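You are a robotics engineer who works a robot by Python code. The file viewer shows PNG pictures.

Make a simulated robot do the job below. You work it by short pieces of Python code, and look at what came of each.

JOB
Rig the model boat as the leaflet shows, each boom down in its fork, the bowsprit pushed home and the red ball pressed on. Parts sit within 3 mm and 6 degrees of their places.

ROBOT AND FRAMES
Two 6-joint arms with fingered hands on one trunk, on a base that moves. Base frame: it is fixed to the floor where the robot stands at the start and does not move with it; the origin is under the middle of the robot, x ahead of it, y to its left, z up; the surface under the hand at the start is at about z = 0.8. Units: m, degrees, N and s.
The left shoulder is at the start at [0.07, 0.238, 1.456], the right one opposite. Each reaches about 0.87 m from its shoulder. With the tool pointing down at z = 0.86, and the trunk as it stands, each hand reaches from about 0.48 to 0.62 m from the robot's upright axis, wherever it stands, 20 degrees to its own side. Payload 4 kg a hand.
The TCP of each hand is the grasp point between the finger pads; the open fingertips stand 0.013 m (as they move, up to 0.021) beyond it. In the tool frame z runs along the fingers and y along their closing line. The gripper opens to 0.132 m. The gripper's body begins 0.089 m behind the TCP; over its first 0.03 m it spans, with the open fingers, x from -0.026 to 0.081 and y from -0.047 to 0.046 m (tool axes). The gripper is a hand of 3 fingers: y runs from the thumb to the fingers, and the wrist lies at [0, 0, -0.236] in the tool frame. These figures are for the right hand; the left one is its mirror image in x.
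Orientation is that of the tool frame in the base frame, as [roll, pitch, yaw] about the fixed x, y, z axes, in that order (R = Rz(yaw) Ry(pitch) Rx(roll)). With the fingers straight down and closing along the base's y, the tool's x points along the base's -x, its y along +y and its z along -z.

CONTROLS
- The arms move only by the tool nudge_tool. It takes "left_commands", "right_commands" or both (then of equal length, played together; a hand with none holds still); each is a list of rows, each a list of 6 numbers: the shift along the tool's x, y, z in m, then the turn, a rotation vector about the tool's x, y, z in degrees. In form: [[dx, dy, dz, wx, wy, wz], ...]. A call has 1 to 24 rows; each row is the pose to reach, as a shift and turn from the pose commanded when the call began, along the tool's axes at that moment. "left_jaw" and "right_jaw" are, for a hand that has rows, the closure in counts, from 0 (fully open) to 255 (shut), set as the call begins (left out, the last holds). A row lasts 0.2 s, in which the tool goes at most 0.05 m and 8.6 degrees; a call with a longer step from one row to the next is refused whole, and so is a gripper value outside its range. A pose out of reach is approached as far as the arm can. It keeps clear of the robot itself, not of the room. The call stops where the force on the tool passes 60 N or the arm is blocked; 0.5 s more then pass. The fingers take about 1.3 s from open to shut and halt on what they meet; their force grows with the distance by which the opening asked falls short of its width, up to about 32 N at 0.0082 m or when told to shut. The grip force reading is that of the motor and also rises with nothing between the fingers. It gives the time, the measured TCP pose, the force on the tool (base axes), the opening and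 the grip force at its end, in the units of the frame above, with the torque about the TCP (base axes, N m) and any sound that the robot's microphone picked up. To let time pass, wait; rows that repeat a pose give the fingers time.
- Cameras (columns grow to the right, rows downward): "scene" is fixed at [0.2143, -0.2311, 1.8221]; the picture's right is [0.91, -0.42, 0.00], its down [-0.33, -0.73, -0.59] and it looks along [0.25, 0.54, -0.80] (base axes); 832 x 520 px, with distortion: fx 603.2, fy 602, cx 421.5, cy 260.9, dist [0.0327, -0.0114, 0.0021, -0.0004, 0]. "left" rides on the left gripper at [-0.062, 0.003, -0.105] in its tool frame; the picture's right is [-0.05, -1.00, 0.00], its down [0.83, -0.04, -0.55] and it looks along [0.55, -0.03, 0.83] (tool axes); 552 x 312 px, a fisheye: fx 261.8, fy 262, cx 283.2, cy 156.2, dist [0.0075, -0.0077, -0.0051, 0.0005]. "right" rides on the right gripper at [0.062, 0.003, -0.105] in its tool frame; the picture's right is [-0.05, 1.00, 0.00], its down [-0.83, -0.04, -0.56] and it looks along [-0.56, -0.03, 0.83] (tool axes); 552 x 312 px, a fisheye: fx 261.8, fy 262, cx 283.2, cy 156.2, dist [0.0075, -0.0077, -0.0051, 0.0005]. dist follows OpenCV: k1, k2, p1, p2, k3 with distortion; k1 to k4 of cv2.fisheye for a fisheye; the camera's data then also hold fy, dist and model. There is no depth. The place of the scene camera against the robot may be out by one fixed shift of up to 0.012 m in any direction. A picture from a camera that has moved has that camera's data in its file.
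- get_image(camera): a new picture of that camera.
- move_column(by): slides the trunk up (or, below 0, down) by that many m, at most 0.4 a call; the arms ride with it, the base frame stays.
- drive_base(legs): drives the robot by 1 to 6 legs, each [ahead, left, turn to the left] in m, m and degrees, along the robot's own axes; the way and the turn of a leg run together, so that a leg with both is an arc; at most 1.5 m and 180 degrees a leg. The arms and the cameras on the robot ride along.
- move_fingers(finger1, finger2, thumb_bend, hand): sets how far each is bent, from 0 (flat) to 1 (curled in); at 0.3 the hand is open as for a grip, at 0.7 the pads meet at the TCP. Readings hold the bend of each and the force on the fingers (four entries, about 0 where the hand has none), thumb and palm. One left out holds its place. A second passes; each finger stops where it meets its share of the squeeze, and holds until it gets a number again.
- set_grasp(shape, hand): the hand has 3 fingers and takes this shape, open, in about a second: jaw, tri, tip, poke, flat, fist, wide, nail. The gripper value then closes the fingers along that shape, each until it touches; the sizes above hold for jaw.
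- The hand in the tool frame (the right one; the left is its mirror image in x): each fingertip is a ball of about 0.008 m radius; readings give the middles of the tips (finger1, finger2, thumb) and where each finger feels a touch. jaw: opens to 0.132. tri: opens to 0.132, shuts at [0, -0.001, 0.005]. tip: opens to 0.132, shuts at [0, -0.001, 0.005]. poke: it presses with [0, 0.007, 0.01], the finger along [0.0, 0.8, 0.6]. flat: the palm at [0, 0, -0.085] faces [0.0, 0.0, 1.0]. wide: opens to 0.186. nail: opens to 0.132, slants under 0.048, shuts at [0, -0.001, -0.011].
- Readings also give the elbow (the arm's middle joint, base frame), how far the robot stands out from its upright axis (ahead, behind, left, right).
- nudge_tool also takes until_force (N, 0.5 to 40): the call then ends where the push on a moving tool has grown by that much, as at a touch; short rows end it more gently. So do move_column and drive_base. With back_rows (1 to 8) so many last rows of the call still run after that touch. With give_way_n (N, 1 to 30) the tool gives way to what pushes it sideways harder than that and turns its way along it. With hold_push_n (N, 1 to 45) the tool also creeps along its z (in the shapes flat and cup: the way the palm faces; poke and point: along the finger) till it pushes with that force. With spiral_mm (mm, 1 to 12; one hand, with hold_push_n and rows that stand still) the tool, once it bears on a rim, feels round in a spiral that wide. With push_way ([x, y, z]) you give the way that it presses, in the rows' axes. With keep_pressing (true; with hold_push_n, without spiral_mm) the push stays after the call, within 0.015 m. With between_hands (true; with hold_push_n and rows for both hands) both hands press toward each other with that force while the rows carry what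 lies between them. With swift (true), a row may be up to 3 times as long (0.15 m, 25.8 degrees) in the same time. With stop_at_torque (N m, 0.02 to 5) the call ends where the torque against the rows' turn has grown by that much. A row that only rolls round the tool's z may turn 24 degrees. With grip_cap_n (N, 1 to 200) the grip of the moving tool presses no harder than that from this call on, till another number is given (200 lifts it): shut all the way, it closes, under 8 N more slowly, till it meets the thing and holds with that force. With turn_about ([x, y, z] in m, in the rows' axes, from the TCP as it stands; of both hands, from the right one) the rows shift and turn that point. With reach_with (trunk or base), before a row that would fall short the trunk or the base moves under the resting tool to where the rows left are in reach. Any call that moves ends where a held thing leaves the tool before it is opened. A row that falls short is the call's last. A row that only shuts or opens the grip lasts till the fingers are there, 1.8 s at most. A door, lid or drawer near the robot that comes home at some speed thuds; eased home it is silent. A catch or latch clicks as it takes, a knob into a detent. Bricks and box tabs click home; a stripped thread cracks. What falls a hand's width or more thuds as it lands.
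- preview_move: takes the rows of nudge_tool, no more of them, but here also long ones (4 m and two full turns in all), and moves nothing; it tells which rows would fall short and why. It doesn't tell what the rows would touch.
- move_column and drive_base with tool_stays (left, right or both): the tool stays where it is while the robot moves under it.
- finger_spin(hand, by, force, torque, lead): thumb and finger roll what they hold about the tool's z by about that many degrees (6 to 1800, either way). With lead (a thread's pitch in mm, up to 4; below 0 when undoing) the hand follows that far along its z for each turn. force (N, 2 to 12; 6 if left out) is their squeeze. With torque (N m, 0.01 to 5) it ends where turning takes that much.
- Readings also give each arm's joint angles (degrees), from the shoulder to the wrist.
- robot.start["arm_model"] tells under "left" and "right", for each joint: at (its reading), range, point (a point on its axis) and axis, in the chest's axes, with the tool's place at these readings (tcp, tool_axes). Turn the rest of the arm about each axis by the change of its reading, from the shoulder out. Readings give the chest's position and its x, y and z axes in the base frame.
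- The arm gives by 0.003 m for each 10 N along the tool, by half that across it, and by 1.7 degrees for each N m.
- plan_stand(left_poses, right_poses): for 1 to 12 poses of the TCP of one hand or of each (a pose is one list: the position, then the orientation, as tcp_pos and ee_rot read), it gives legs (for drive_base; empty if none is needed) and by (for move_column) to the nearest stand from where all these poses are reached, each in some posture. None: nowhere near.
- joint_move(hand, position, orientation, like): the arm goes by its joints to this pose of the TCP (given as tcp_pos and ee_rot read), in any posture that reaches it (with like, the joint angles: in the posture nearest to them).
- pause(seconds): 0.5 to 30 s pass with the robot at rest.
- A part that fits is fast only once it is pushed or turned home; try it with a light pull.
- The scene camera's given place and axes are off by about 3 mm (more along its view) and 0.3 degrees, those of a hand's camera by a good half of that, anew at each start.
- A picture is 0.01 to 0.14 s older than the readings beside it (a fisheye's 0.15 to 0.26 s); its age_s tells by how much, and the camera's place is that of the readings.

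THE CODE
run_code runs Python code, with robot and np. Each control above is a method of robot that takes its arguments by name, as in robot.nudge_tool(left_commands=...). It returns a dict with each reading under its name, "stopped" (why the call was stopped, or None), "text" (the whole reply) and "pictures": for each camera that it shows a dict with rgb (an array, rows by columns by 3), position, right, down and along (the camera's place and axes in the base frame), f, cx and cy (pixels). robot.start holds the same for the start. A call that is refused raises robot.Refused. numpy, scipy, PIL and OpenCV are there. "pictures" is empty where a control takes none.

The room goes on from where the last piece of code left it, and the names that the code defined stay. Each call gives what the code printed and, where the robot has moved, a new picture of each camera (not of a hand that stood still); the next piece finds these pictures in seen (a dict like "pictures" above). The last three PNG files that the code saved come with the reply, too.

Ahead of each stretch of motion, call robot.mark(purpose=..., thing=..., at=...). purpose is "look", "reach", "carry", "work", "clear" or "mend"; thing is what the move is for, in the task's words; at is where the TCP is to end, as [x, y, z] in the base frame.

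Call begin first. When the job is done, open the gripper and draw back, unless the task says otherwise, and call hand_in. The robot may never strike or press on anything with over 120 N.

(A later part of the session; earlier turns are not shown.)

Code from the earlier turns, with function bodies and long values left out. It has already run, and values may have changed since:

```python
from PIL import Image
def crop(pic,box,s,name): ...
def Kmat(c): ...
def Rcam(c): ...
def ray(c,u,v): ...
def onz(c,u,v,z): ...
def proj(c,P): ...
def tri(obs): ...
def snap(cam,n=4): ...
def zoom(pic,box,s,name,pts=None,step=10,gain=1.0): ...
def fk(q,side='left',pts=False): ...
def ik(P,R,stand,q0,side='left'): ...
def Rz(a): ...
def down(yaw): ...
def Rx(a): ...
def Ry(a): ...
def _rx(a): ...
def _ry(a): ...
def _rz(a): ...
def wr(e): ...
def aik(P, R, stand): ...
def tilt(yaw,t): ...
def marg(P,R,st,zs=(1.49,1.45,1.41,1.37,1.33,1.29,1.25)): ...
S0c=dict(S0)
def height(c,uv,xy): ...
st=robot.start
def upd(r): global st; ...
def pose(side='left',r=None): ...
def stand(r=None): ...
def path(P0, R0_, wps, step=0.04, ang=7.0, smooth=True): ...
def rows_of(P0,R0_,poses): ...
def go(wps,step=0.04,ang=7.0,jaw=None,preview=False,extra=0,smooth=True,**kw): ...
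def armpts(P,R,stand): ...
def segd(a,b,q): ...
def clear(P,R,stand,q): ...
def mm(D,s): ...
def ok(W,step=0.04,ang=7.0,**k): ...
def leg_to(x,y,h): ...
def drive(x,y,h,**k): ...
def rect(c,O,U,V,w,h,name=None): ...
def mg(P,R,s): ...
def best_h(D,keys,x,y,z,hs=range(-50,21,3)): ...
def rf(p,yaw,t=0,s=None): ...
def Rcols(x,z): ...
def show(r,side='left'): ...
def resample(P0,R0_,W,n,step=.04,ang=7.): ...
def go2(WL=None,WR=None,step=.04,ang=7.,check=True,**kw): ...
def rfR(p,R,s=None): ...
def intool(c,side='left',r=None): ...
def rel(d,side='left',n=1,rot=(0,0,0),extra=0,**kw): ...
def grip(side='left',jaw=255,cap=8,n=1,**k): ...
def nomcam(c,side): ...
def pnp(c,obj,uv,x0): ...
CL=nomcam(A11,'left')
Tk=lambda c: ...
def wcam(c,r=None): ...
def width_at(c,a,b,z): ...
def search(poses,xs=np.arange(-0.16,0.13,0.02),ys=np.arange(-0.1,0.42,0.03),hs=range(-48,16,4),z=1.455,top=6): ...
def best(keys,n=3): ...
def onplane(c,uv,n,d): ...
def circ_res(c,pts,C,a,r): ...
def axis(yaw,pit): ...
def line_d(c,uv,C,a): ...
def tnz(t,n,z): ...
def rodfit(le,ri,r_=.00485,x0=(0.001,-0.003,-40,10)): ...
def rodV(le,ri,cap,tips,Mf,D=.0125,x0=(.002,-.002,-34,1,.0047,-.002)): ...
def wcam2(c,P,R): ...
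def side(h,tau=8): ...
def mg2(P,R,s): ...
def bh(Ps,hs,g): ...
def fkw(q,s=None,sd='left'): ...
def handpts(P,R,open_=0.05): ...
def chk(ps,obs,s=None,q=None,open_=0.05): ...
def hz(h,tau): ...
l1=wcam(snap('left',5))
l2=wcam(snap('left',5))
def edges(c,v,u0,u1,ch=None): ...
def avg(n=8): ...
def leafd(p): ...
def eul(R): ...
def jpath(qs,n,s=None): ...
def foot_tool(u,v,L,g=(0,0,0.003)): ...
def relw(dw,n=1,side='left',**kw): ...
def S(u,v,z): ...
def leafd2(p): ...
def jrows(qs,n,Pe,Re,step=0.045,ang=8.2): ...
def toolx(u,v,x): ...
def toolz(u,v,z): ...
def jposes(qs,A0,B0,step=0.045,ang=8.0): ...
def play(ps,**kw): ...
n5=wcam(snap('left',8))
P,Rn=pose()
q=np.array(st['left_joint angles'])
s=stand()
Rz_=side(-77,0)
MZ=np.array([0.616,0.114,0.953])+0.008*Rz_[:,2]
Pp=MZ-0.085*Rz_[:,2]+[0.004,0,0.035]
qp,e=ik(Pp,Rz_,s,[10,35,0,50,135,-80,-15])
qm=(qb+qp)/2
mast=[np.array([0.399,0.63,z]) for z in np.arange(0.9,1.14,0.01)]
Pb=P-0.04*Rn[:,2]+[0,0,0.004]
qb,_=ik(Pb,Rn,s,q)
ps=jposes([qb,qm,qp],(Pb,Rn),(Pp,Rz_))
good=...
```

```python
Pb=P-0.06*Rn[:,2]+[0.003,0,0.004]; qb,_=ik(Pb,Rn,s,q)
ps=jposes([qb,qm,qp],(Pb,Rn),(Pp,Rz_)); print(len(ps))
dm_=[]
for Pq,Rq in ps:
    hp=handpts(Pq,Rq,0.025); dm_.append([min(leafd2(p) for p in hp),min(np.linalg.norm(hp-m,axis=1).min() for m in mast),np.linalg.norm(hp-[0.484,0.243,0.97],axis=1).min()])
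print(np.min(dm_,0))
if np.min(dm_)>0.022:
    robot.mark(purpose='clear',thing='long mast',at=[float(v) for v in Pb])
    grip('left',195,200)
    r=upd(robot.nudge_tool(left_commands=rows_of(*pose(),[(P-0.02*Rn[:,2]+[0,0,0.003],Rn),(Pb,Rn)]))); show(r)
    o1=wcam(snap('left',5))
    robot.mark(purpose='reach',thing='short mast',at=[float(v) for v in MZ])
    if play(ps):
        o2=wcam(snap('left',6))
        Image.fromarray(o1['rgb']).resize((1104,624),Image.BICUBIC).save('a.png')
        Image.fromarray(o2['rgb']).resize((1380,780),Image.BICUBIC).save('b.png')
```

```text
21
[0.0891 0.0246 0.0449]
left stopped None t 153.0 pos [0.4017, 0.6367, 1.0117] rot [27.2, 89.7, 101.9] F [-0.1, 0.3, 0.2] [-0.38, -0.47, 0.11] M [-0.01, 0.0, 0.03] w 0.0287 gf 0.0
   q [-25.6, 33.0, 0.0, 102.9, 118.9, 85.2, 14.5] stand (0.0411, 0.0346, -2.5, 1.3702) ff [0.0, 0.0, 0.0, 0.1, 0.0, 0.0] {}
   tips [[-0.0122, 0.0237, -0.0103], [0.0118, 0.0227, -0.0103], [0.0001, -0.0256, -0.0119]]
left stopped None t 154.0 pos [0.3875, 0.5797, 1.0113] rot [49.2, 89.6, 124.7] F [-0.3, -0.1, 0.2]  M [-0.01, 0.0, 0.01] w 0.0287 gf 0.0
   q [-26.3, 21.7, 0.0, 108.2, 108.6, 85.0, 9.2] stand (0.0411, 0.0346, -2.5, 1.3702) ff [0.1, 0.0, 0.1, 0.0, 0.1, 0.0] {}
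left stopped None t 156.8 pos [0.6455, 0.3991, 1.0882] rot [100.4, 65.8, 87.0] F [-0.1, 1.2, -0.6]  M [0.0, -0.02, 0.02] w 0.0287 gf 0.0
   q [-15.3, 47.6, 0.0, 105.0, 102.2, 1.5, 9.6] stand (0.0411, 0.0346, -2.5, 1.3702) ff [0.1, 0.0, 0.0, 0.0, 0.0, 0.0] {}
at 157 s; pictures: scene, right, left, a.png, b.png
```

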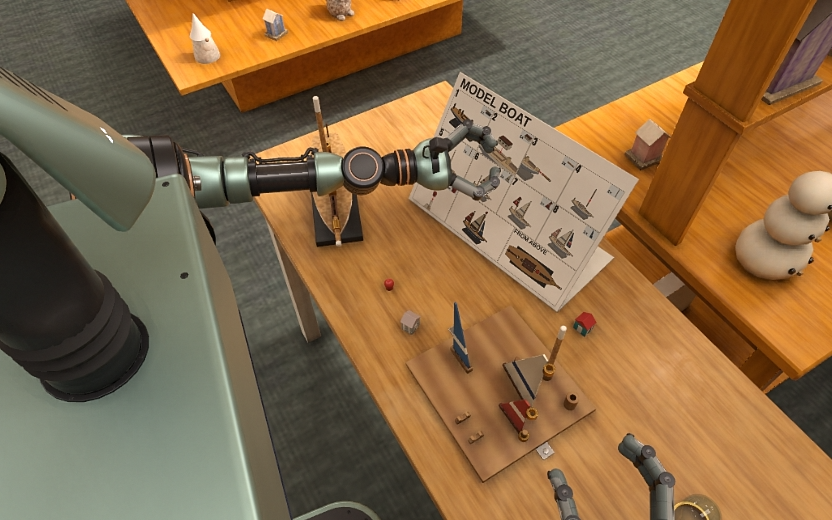

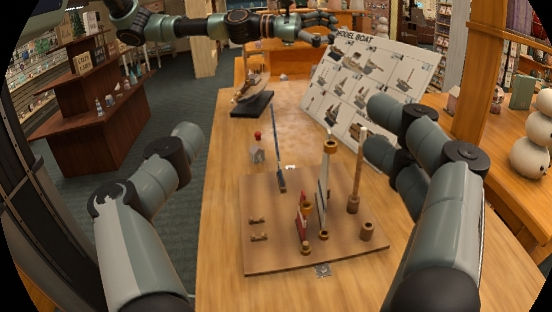

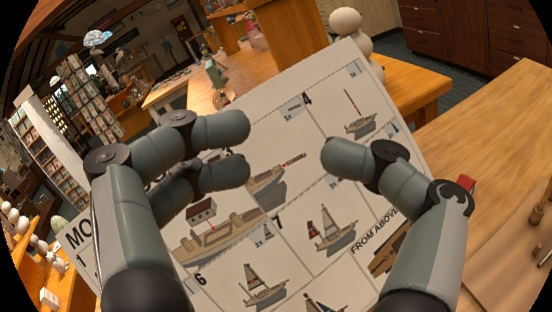

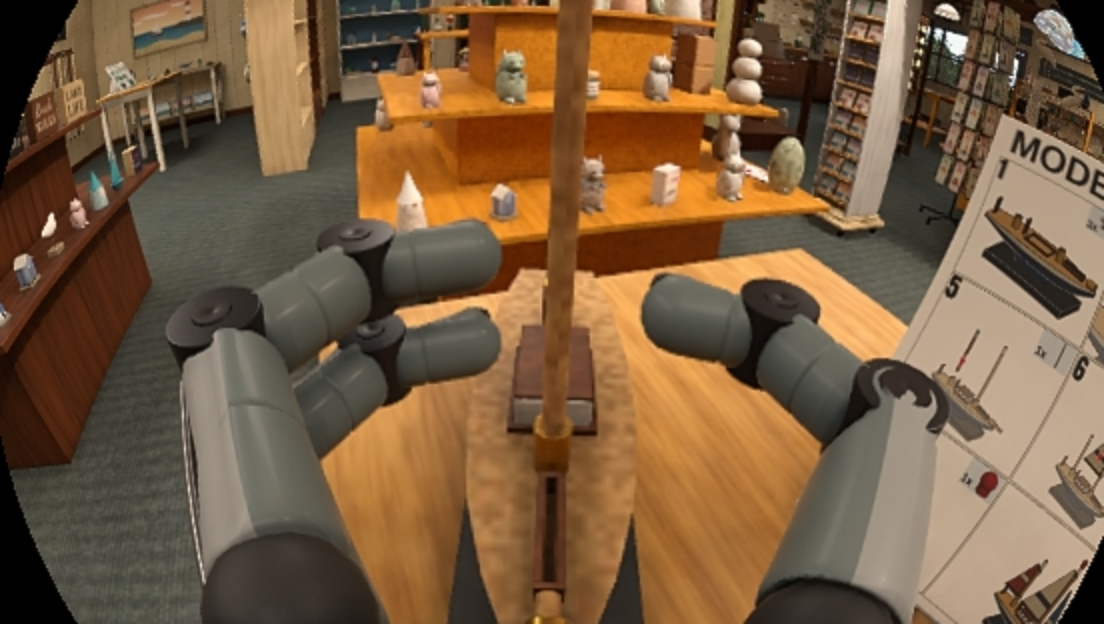

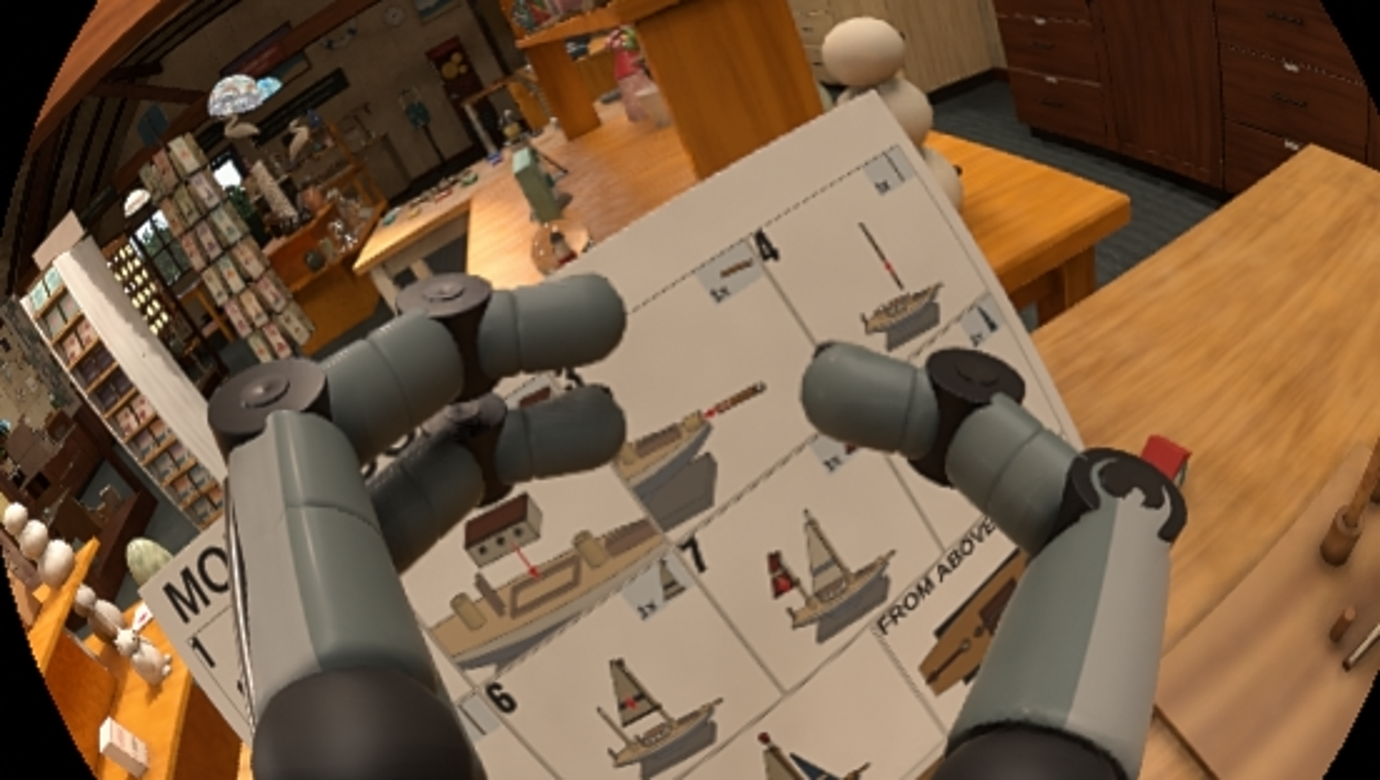

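```python
print([l for l in st['text'].split('\n') if not l.startswith(('left_','right_'))])
q=np.array(st['left_joint angles'])
qm=(q+qp)/2; qm[3]+=6; qm[1]+=3
ps=jposes([q,qm,qp],pose(),(Pp,Rz_)); print(len(ps))
for Pq,Rq in ps:
    hp=handpts(Pq,Rq,0.025); print(Pq.round(3),round(min(leafd2(p) for p in hp),3),np.linalg.norm(hp-[0.484,0.243,0.97],axis=1).min().round(3))
print(robot.preview_move(left_commands=rows_of(*pose(),ps))['text'])
```

```text
['time_s: 156.8', "left hand out of reach, approached as far as the arm can: row 12 (row 12: the arm can't take that pose from this posture; short by 0.005 m and 2.0 degrees)", "left joints allow a turn about the tool's z of: [240.0, -190.0]", 'trunk travel left (down, up): [-0.816, 0.124]', 'robot x, y, heading: [0.0411, 0.0346, -2.5]', 'stands out: [0.59, 0.257, 0.549, 0.41]', 'chest position: [0.0435, 0.033, 1.3702]', 'chest axes: [[0.9989, -0.0473, -0.0018], [0.0473, 0.9989, -0.0005], [0.0018, 0.0004, 1.0]]']
9
[0.656 0.381 1.071] 0.1 0.154
[0.662 0.363 1.051] 0.088 0.142
[0.662 0.343 1.032] 0.082 0.129
[0.659 0.32  1.017] 0.083 0.113
[0.652 0.295 1.005] 0.082 0.096
[0.643 0.27  0.995] 0.082 0.079
[0.631 0.243 0.989] 0.088 0.063
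[0.618 0.216 0.986] 0.099 0.05
[0.603 0.189 0.988] 0.114 0.046
every row is in reach
left fingertips at the last pose, as now bent (base frame): [[0.622, 0.205, 0.999], [0.622, 0.205, 0.975], [0.575, 0.196, 0.987]]
at 157 s; pictures: scene
```

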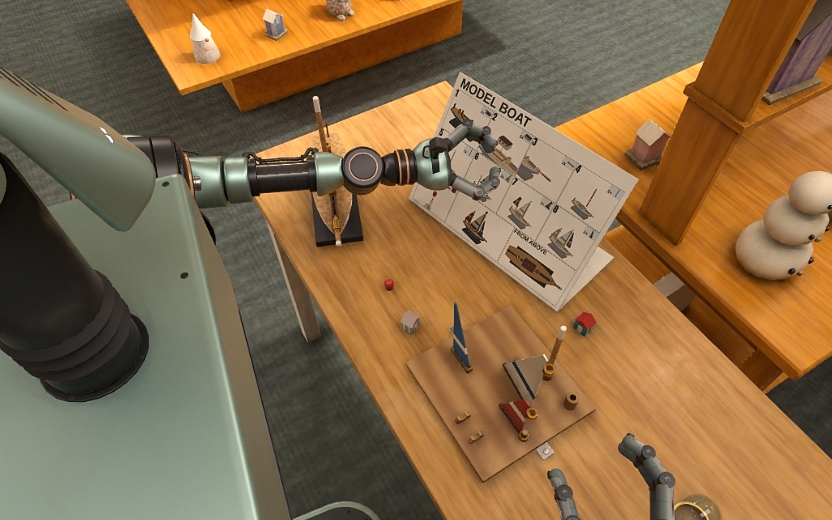

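```python
if play(ps):
    print([l for l in st['text'].split('\n') if 'reach' in l])
    o2=wcam(snap('left',6)); o2s=snap('scene',5); o2r=snap('right',5)
    Image.fromarray(o2['rgb']).resize((1380,780),Image.BICUBIC).save('b.png')
```

```text
left stopped None t 159.1 pos [0.6062, 0.1898, 0.9859] rot [88.1, 89.8, 11.0] F [0.4, -0.1, 0.1]  M [-0.02, 0.02, -0.02] w 0.0285 gf 0.1
   q [19.9, 19.2, 0.0, 53.7, 109.7, -86.2, -15.0] stand (0.0411, 0.0346, -2.5, 1.3706) ff [0.0, 0.0, 0.0, 0.1, 0.0, 0.0] {}
[]
at 159 s; pictures: scene, right, left, b.png
```

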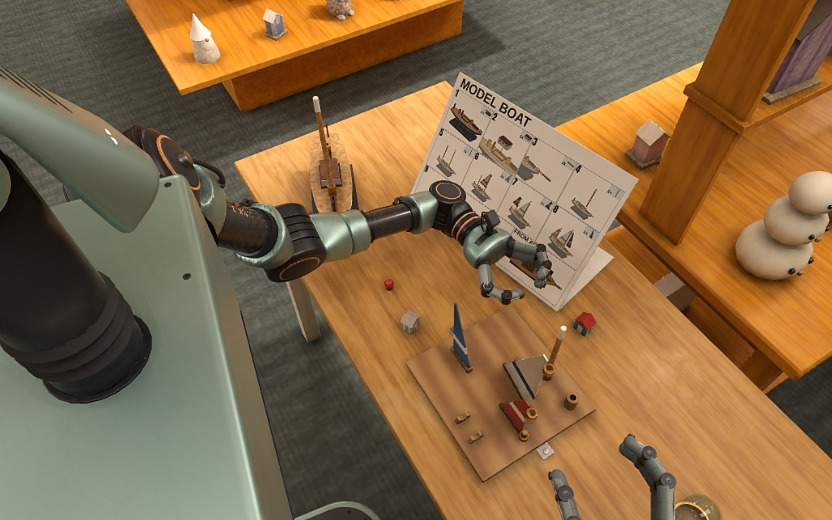

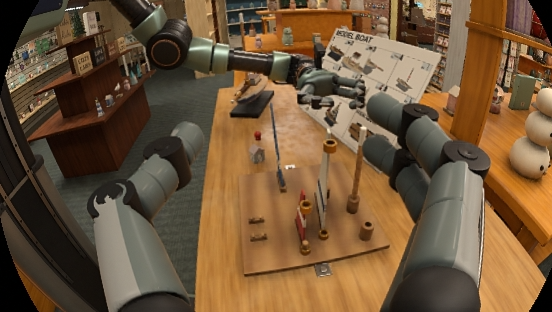

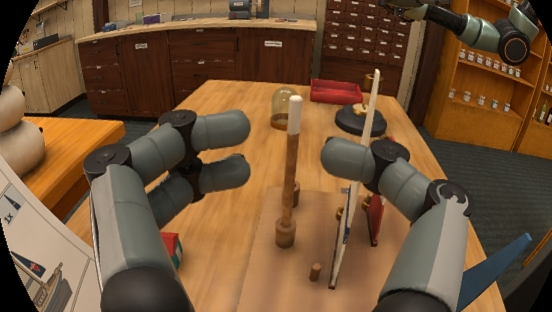

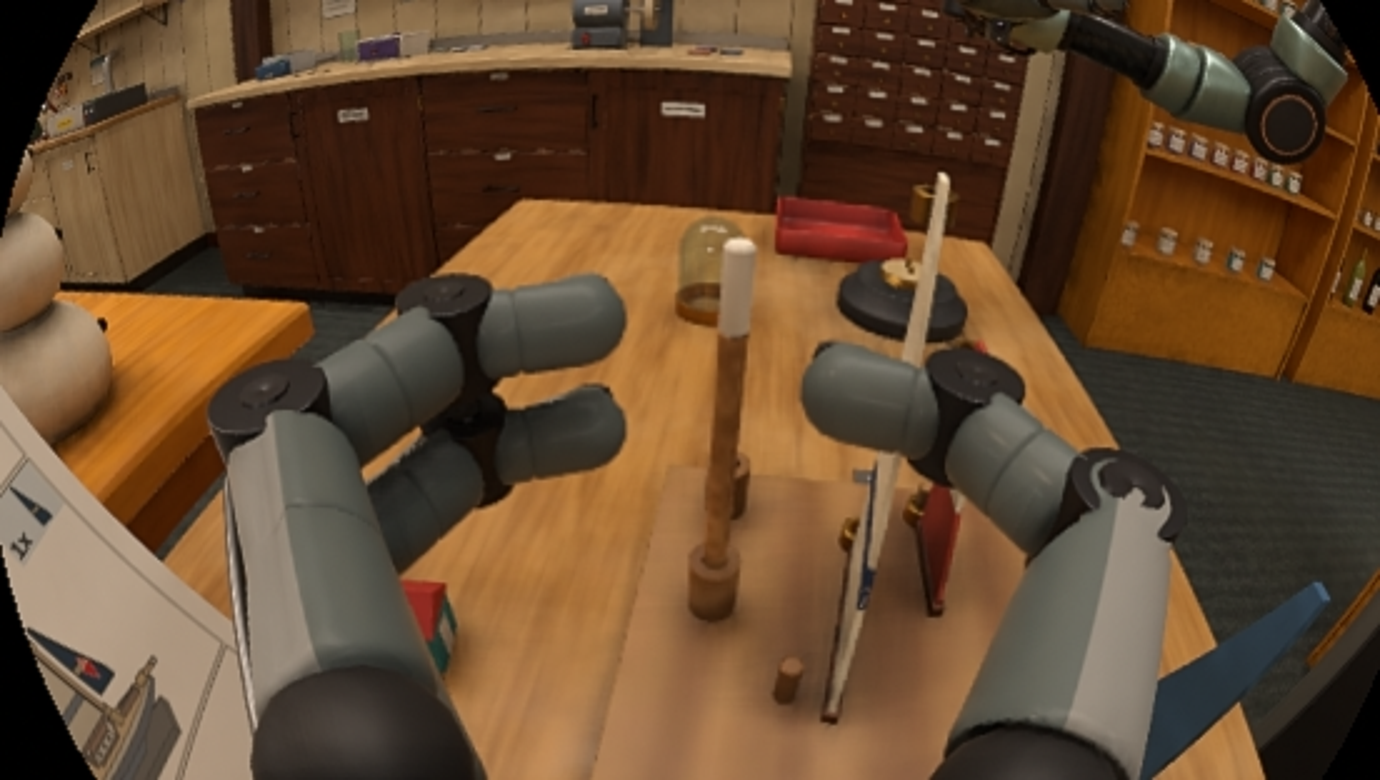

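```python
zoom(o2,(265,55,405,300),4.5,'a.png',gain=1.3)
zoom(o2r,(270,110,390,265),7,'b.png',gain=1.3)
print('miz top',tri([(o2,296,97.3),(l2,229.8,206),(l1,251,162.5)]),tri([(o2,296,97.3),(S0c,563+1.5,327.5+3)]))
print('miz cup',tri([(o2,285.6,225),(l2,245.7,290),(l1,255,247.5)]))
print('head',tri([(o2,377,70.5),(l2,368,188),(l1,345.5,151)]))
print('stripe',tri([(o2,346.5,232),(l1,284,283)]),'clew',onz(o2,332,288,0.81))
```

```text
miz top (array([0.6153, 0.1135, 0.9804]), [array([-1.1, -1. ]), array([-0.5,  0.4]), array([1.1, 0.9])]) (array([0.6146, 0.1165, 0.9811]), [array([-0.8, -0.5]), array([-0.4,  0.2])])
miz cup (array([0.6147, 0.1147, 0.8442]), [array([-0.5, -0.3]), array([-0.3,  0.4]), array([0.6, 0.1])])
head (array([0.5551, 0.0734, 1.    ]), [array([-0.9, -0.6]), array([-0.2,  1.9]), array([ 0.8, -0.4])])
stripe (array([0.5563, 0.1427, 0.88  ]), [array([1.1, 1.1]), array([-0.5, -1.3])]) clew [0.5549 0.1581 0.81  ]
at 159 s; pictures: a.png, b.png
```

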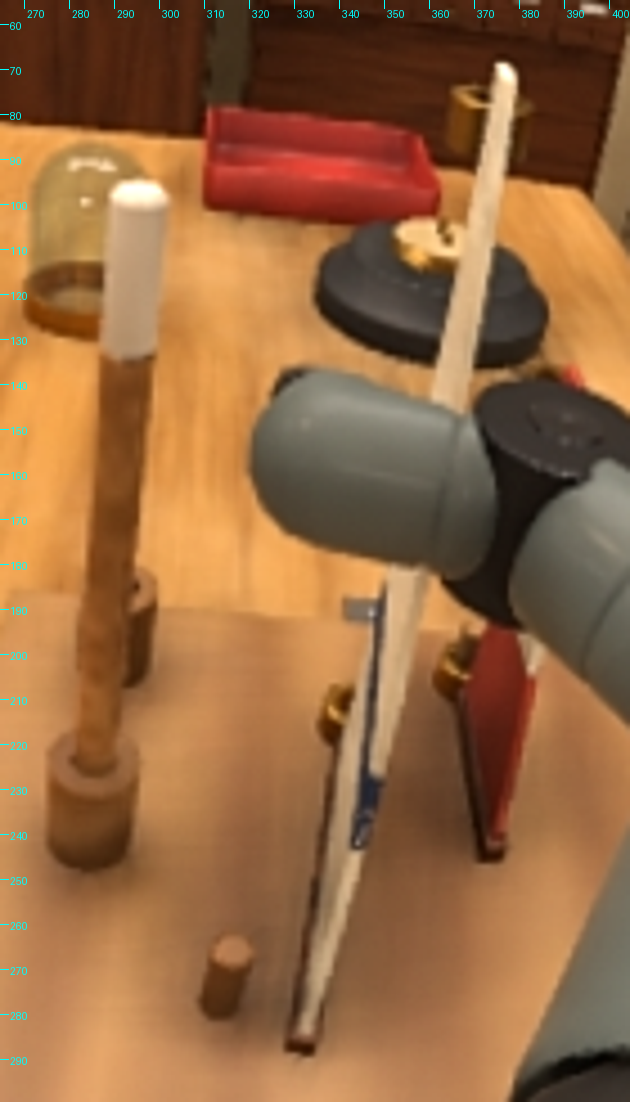

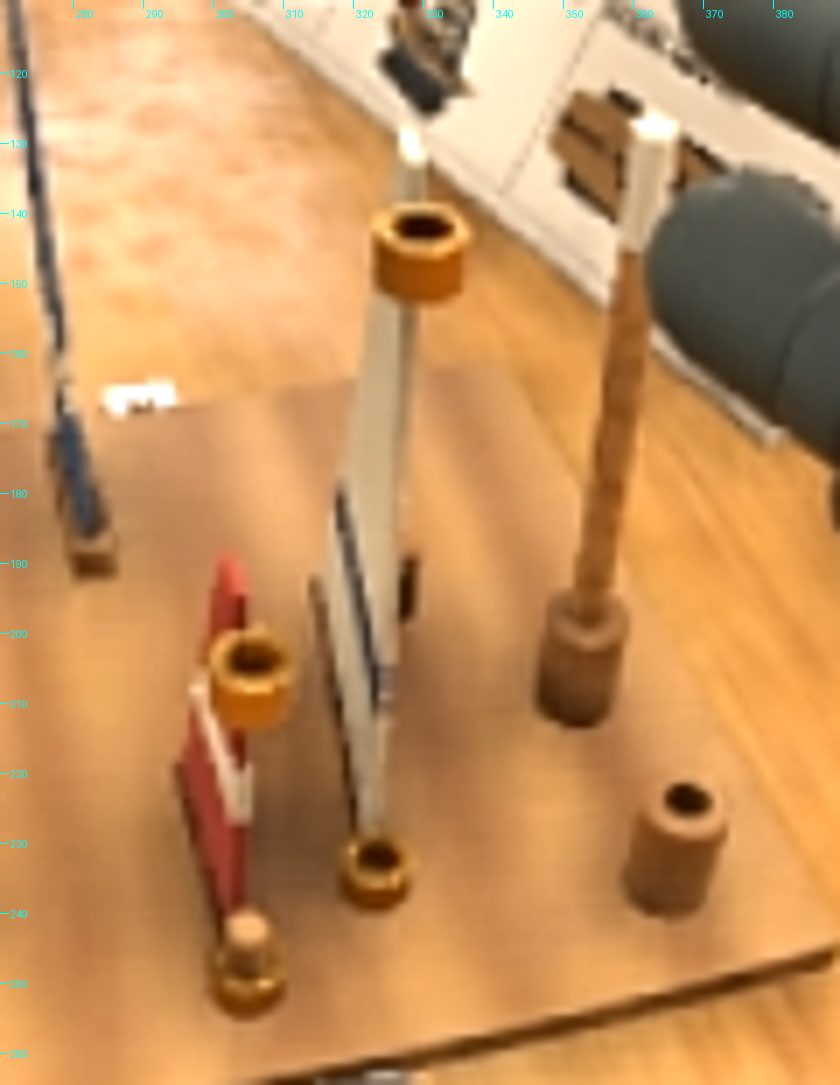

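```python
Rz_=side(-78,0); MZ=np.array([0.6152,0.1138,0.956])+0.008*Rz_[:,2]+0.0015*Rz_[:,1]
go2([(MZ-0.028*Rz_[:,2],Rz_)],step=0.025,left_jaw=212)
o3=wcam(snap('left',8)); o3s=snap('scene',6)
zoom(o3,(230,30,450,312),3.8,'a.png',gain=1.3)
P,Rn=pose(); tips=P+np.array(st['left_fingertips'])@Rn.T
pts=proj(S0c,np.r_[tips,[[0.6152,0.1138,0.98]]]); print(pts,st['left_fingertips'])
zoom(o3s,(515,295,595,375),12,'b.png',pts=pts,gain=1.3,step=5)
```

```text
left stopped None t 160.3 pos [0.6096, 0.1319, 0.9594] rot [39.5, 89.7, -38.1] F [-0.2, 0.2, 0.9]  M [0.02, 0.02, 0.04] w 0.0212 gf 0.1
   q [22.1, 12.2, 0.0, 47.7, 104.2, -84.0, -19.7] stand (0.0411, 0.0346, -2.5, 1.3706) ff [0.0, 0.0, 0.0, 0.0, 0.0, 0.0] {}
[[558.4723 316.7419]
 [556.5947 324.4959]
 [539.3657 331.9424]
 [565.252  332.2637]] [[-0.0109, 0.019, -0.0113], [0.0117, 0.0187, -0.0098], [-0.0005, -0.0204, -0.0127]]
at 160 s; pictures: scene, right, left, a.png, b.png
```

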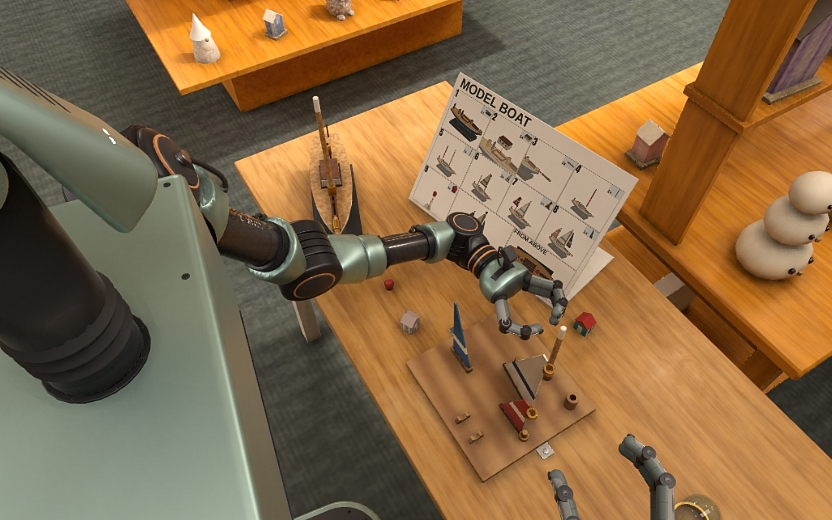

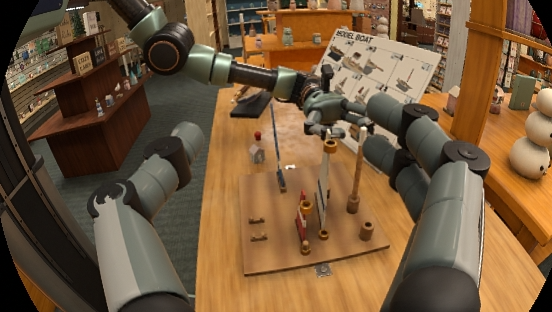

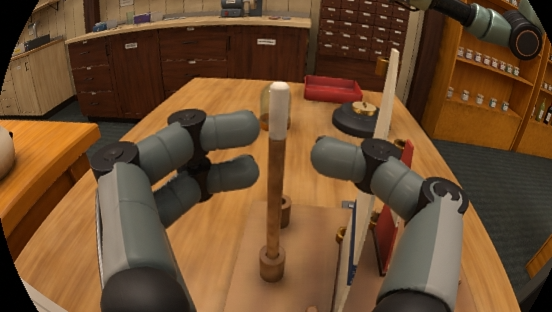

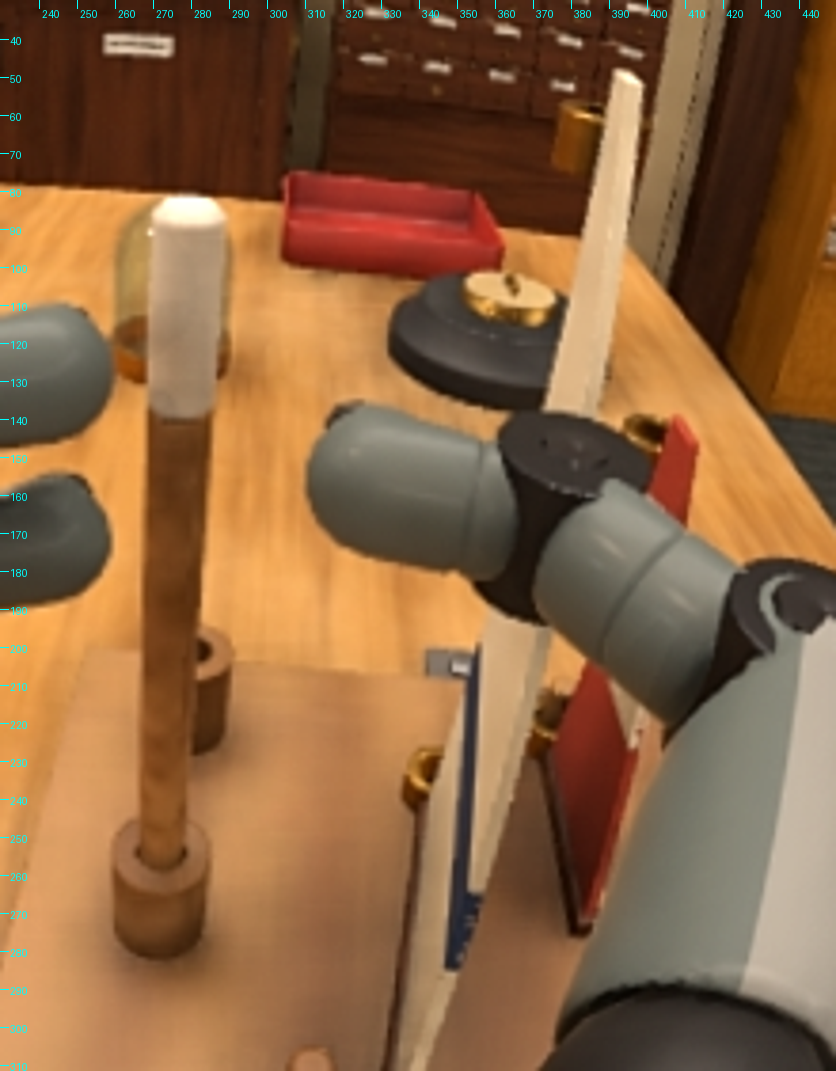

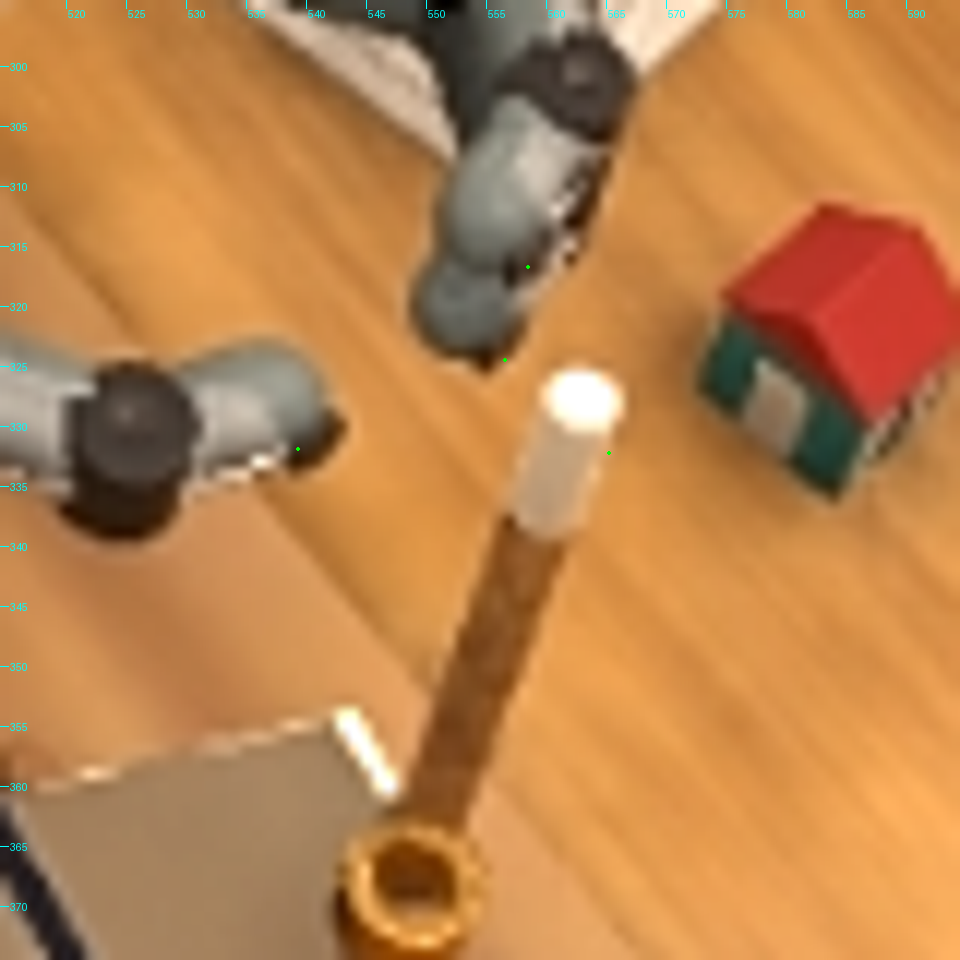

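```python
P,Rn=pose()
t_,e=tri([(o3,279.5,84.5),(S0c,563+2.8,327.7+4.8)]); print(t_,e,Rn.T@(t_-P))
t2,e=tri([(o3,279.5,84.5),(o2,296,97.3),(l2,229.8,206)]); print(t2,e,Rn.T@(t2-P))
zt=(Rn.T@(t_-P))[2]
for uv in ((277,136),(274.5,190),(272.3,250)): print(toolz(*uv,zt).round(4))
print(tri([(o3,394.8,50),(o2,377,70.5),(l2,368,188)]))
m=toolz(277,136,zt)
rel([0.002,m[1]+0.0012,zt+0.008],n=3)
o4=wcam(snap('left',8)); o4s=snap('scene',6)
zoom(o4,(230,30,450,312),3.8,'a.png',gain=1.3,pts=proj(CL,np.array([[x,-0.0012,-0.008] for x in (-0.023,-0.012,0,0.012,0.05,0.113)])))
zoom(o4s,(515,305,595,385),12,'b.png',gain=1.3,step=5)
```

```text
[0.6165 0.1131 0.9804] [array([1.5, 0.9]), array([ 0.4, -0.3])] [-0.0209  0.0028  0.0199]
[0.6157 0.1131 0.9801] [array([3. , 1.6]), array([-1.7, -1. ]), array([-0.5, -0.2])] [-0.0206  0.002   0.0198]
[0.0079 0.0035 0.0199]
[0.0466 0.0035 0.0199]
[0.1105 0.0033 0.0199]
(array([0.5554, 0.0722, 1.0001]), [array([1.7, 1.3]), array([-1.4, -1. ]), array([0.2, 0.1])])
left stopped None t 161.9 pos [0.6183, 0.1062, 0.9543] rot [42.8, 89.8, -35.2] F [-0.5, -0.1, 0.7]  M [0.02, 0.01, 0.02] w 0.0212 gf 0.1
   q [25.3, 9.3, 0.0, 42.8, 101.8, -83.3, -21.7] stand (0.0411, 0.0346, -2.5, 1.3706) ff [0.1, 0.1, 0.0, 0.0, 0.0, 0.1] {}
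at 162 s; pictures: scene, right, left, a.png, b.png
```

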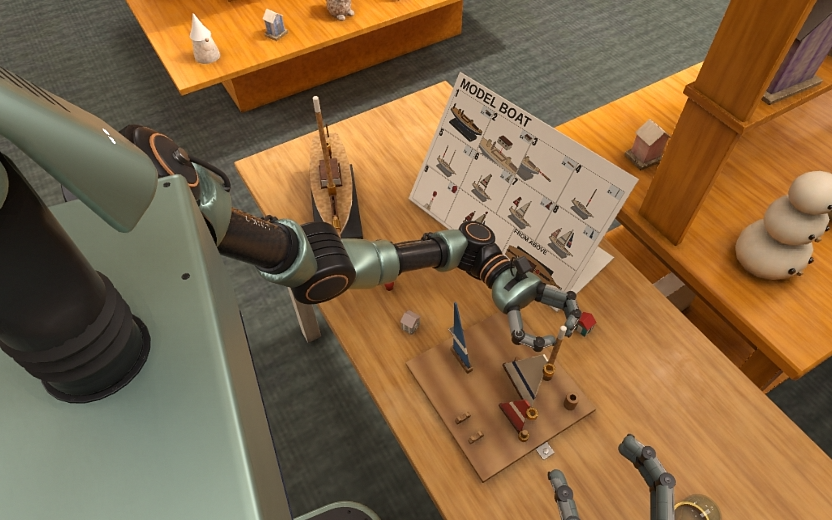

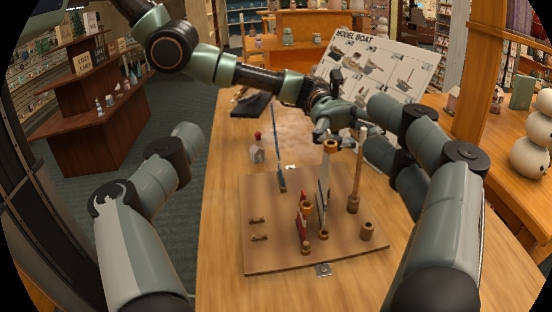

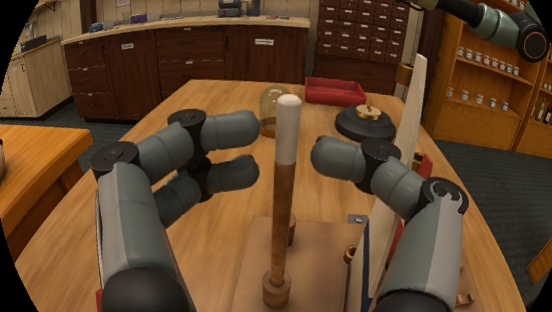

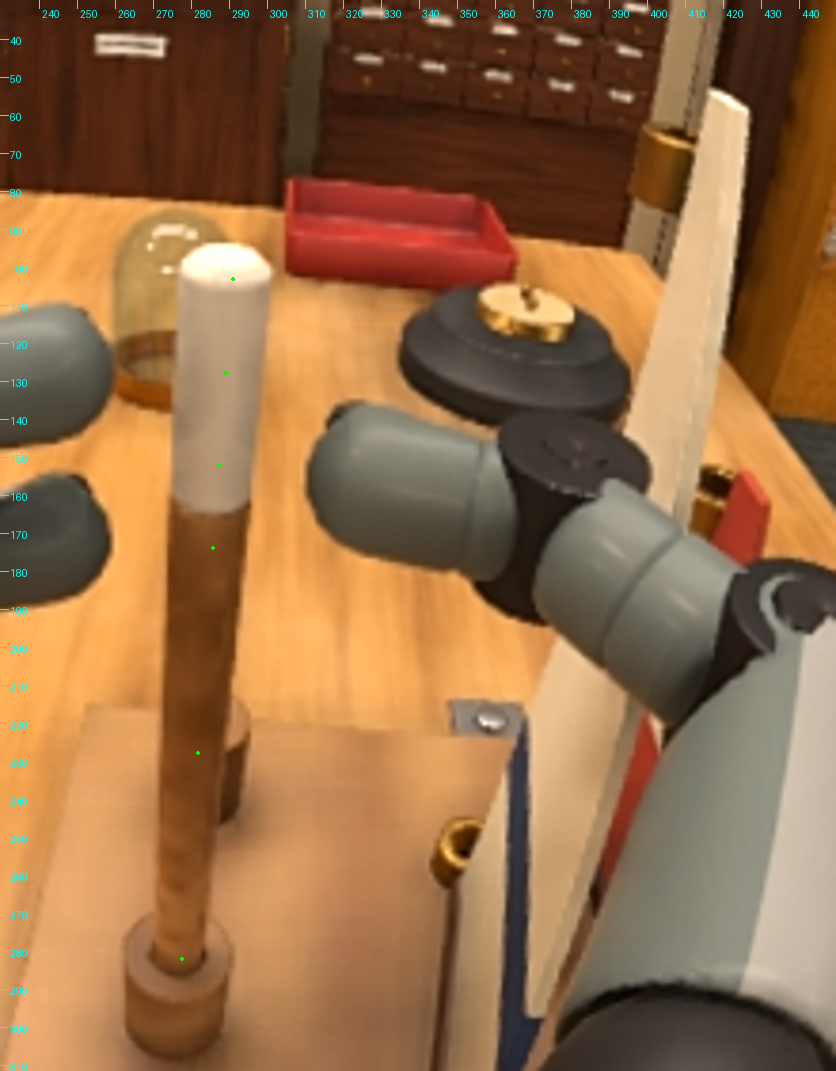

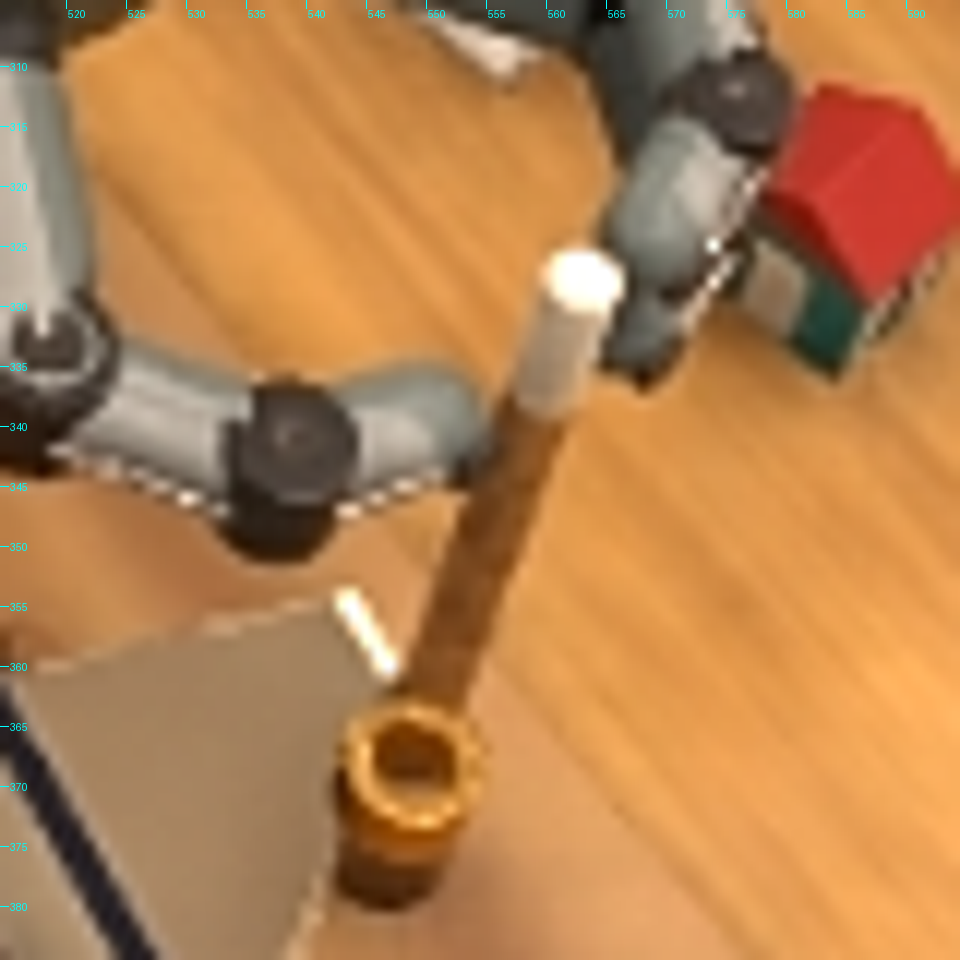

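```python
grip('left',255,9)
o5=wcam(snap('left',6))
a=np.hstack([c['rgb'][60:312,250:330] for c in (n5,o4,o5)])
Image.fromarray(np.clip(a*1.4,0,255).astype(np.uint8)).resize((240*4,252*4),Image.BICUBIC).save('a.png')
```

```text
left stopped None t 163.2 pos [0.6181, 0.1062, 0.9542] rot [29.7, 89.9, -48.4] F [0.0, -0.2, -0.1] [0.07, 0.39, -0.19] M [-0.02, 0.01, 0.01] w 0.0054 gf 8.9
   q [25.3, 9.3, 0.0, 42.9, 101.8, -83.3, -21.7] stand (0.0411, 0.0346, -2.5, 1.3706) ff [2.4, 2.5, 0.0, 0.0, 4.7, 0.1] {'left_touch': [[-0.0121, 0.0032, -0.0105], [0.012, 0.0029, -0.0097], [-0.0005, -0.0068, -0.0102]]}
   tips [[-0.0113, 0.009, -0.0113], [0.0123, 0.0086, -0.0111], [0.0001, -0.0133, -0.0134]]
at 163 s; pictures: scene, left, a.png
```

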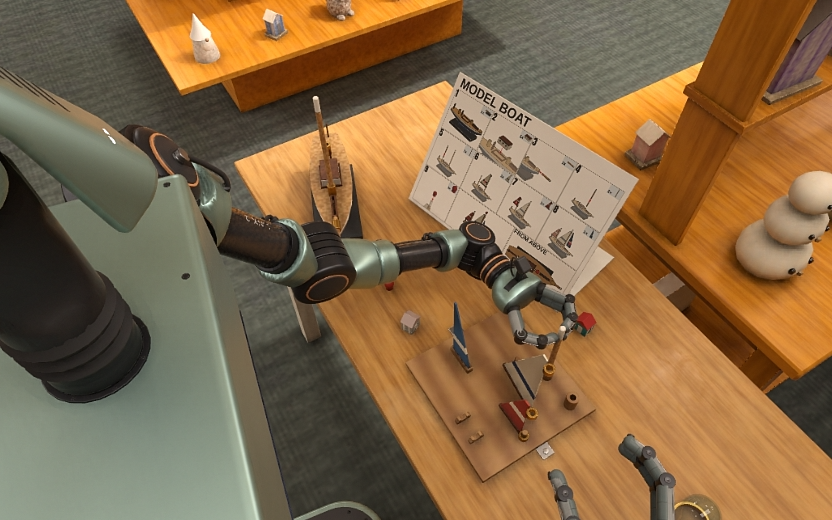

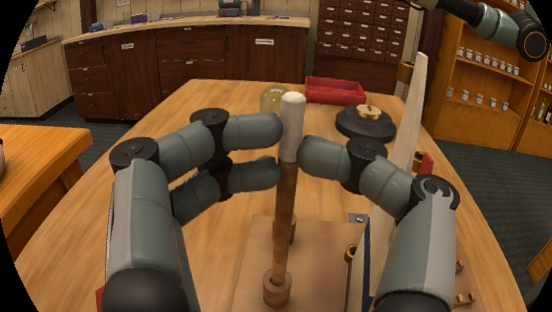

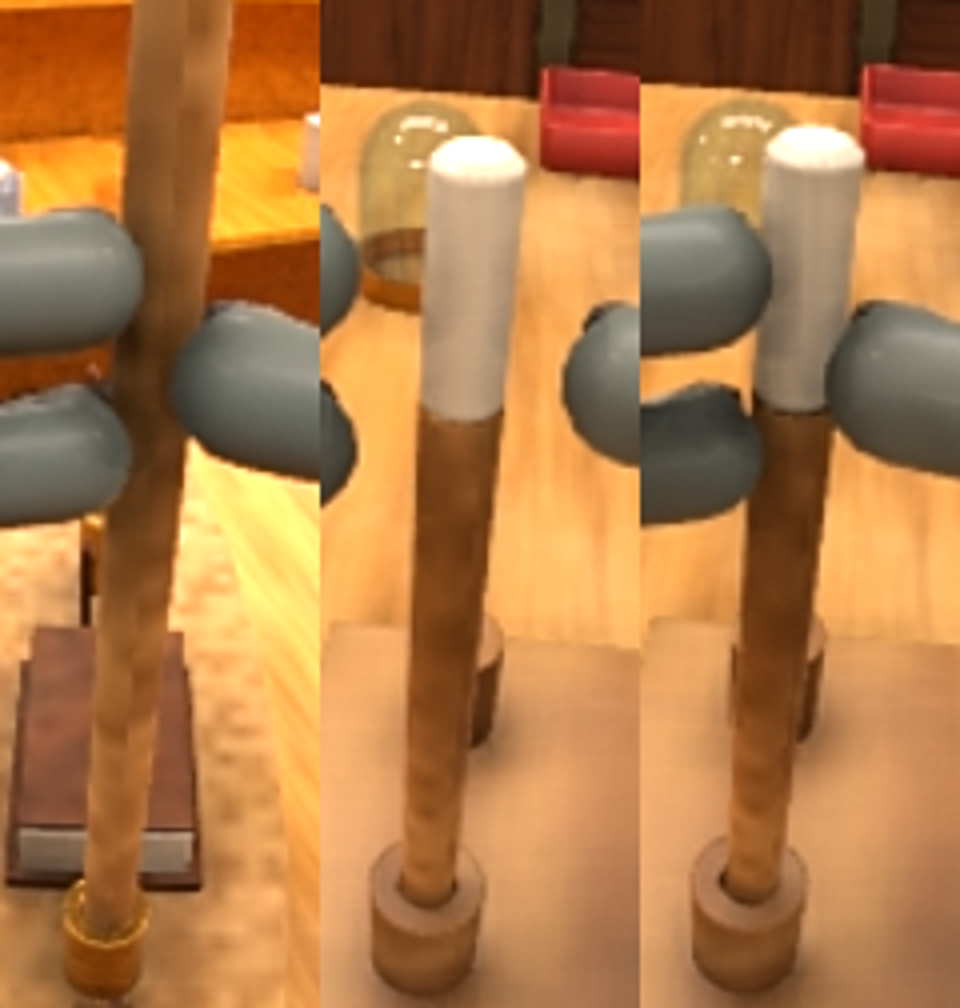

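```python
def Sx(u,v): return (S0c,u+2.5,v+4.5)
print('ref miz top',tri([Sx(563,327.7),(o2r,363,127.7)]))
print('main upper ring top',tri([Sx(548.6,368.3),(o2r,329.7,142)]),tri([Sx(548.6,368.3),(o2,373.3,76)]))
print('main lower ring top',tri([(l1,321,250),(o2r,323.3,232.3),(l2,325,288.5)]))
print('main head aft',tri([Sx(543,354),(o2r,328,128.5),(o3,394.8,50)]),'head fore',tri([Sx(547,360.5),(o2r,328.5,132)]))
print('main clew',tri([Sx(503,364),(o2r,314.3,192.5),(o2,332,285)]))
print('red upper ring',tri([Sx(531.5,412.7),(o2r,305.3,203.3),(l1,371.7,205)]))
print('red lower ring',tri([Sx(523.3,435),(o2r,304.7,247),(l1,349.7,248)]),'pin top',tri([Sx(524,432.3),(o2r,305,242)]))
print('red head aft',tri([Sx(525,400),(o2r,302.3,189),(o3,408,139.5)]),'red clew',tri([Sx(499.3,405),(o2r,295,219),(o2,374,243)]))
print('post',tri([(o2,315.7,265),(l1,260.5,292.5)]))
print('jib top',tri([Sx(455.7,303),(o2,528.5,236)]),'jib front',tri([Sx(469,366),(o2r,282,186)]))
zoom(o2r,(280,120,345,262),8,'a.png',gain=1.4,step=5)
zoom(o2,(320,170,400,300),8,'b.png',gain=1.6,step=5)
```

```text
ref miz top (array([0.6141, 0.1135, 0.9806]), [array([-0.6,  0.3]), array([ 0.7, -0.2])])
main upper ring top (array([0.5515, 0.0583, 0.9927]), [array([-0.2,  0.1]), array([ 0.2, -0.1])]) (array([0.5537, 0.059 , 0.9905]), [array([ 0.6, -0.2]), array([0.9, 0.5])])
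main lower ring top (array([0.5524, 0.0579, 0.8226]), [array([0.4, 0.3]), array([ 1. , -0.1]), array([0.7, 0.6])])
main head aft (array([0.5547, 0.0788, 1.0007]), [array([ 0.9, -0.1]), array([ 1.5, -0.2]), array([5.1, 2.4])]) head fore (array([0.5516, 0.0668, 1.0023]), [array([-0.4,  0.3]), array([ 0.6, -0.2])])
main clew (array([0.553 , 0.1602, 0.819 ]), [array([-0. , -0.1]), array([1.8, 0.2]), array([3.4, 0.9])])
red upper ring (array([0.5198, 0.0324, 0.9159]), [array([ 0. , -0.9]), array([1.4, 0.7]), array([2.1, 0.8])])
red lower ring (array([0.5198, 0.0316, 0.8205]), [array([ 0.1, -0.8]), array([1.4, 0.5]), array([1.8, 0.9])]) pin top (array([0.5174, 0.0297, 0.8375]), [array([ 0.1, -0.2]), array([-0.2,  0.1])])
red head aft (array([0.5186, 0.0476, 0.9292]), [array([2.1, 0.3]), array([ 2.3, -0. ]), array([6.7, 2.8])]) red clew (array([0.5097, 0.0955, 0.8172]), [array([ 0.1, -0.6]), array([1.5, 0.8]), array([2.7, 0.4])])
post (array([0.5762, 0.1546, 0.8409]), [array([0.6, 0.6]), array([-0.2, -0.7])])
jib top (array([0.482 , 0.2242, 0.9801]), [array([1. , 0.5]), array([2.8, 1.7])]) jib front (array([0.4899, 0.1769, 0.8292]), [array([-0.7,  0.8]), array([ 0.8, -0.6])])
at 163 s; pictures: a.png, b.png
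```

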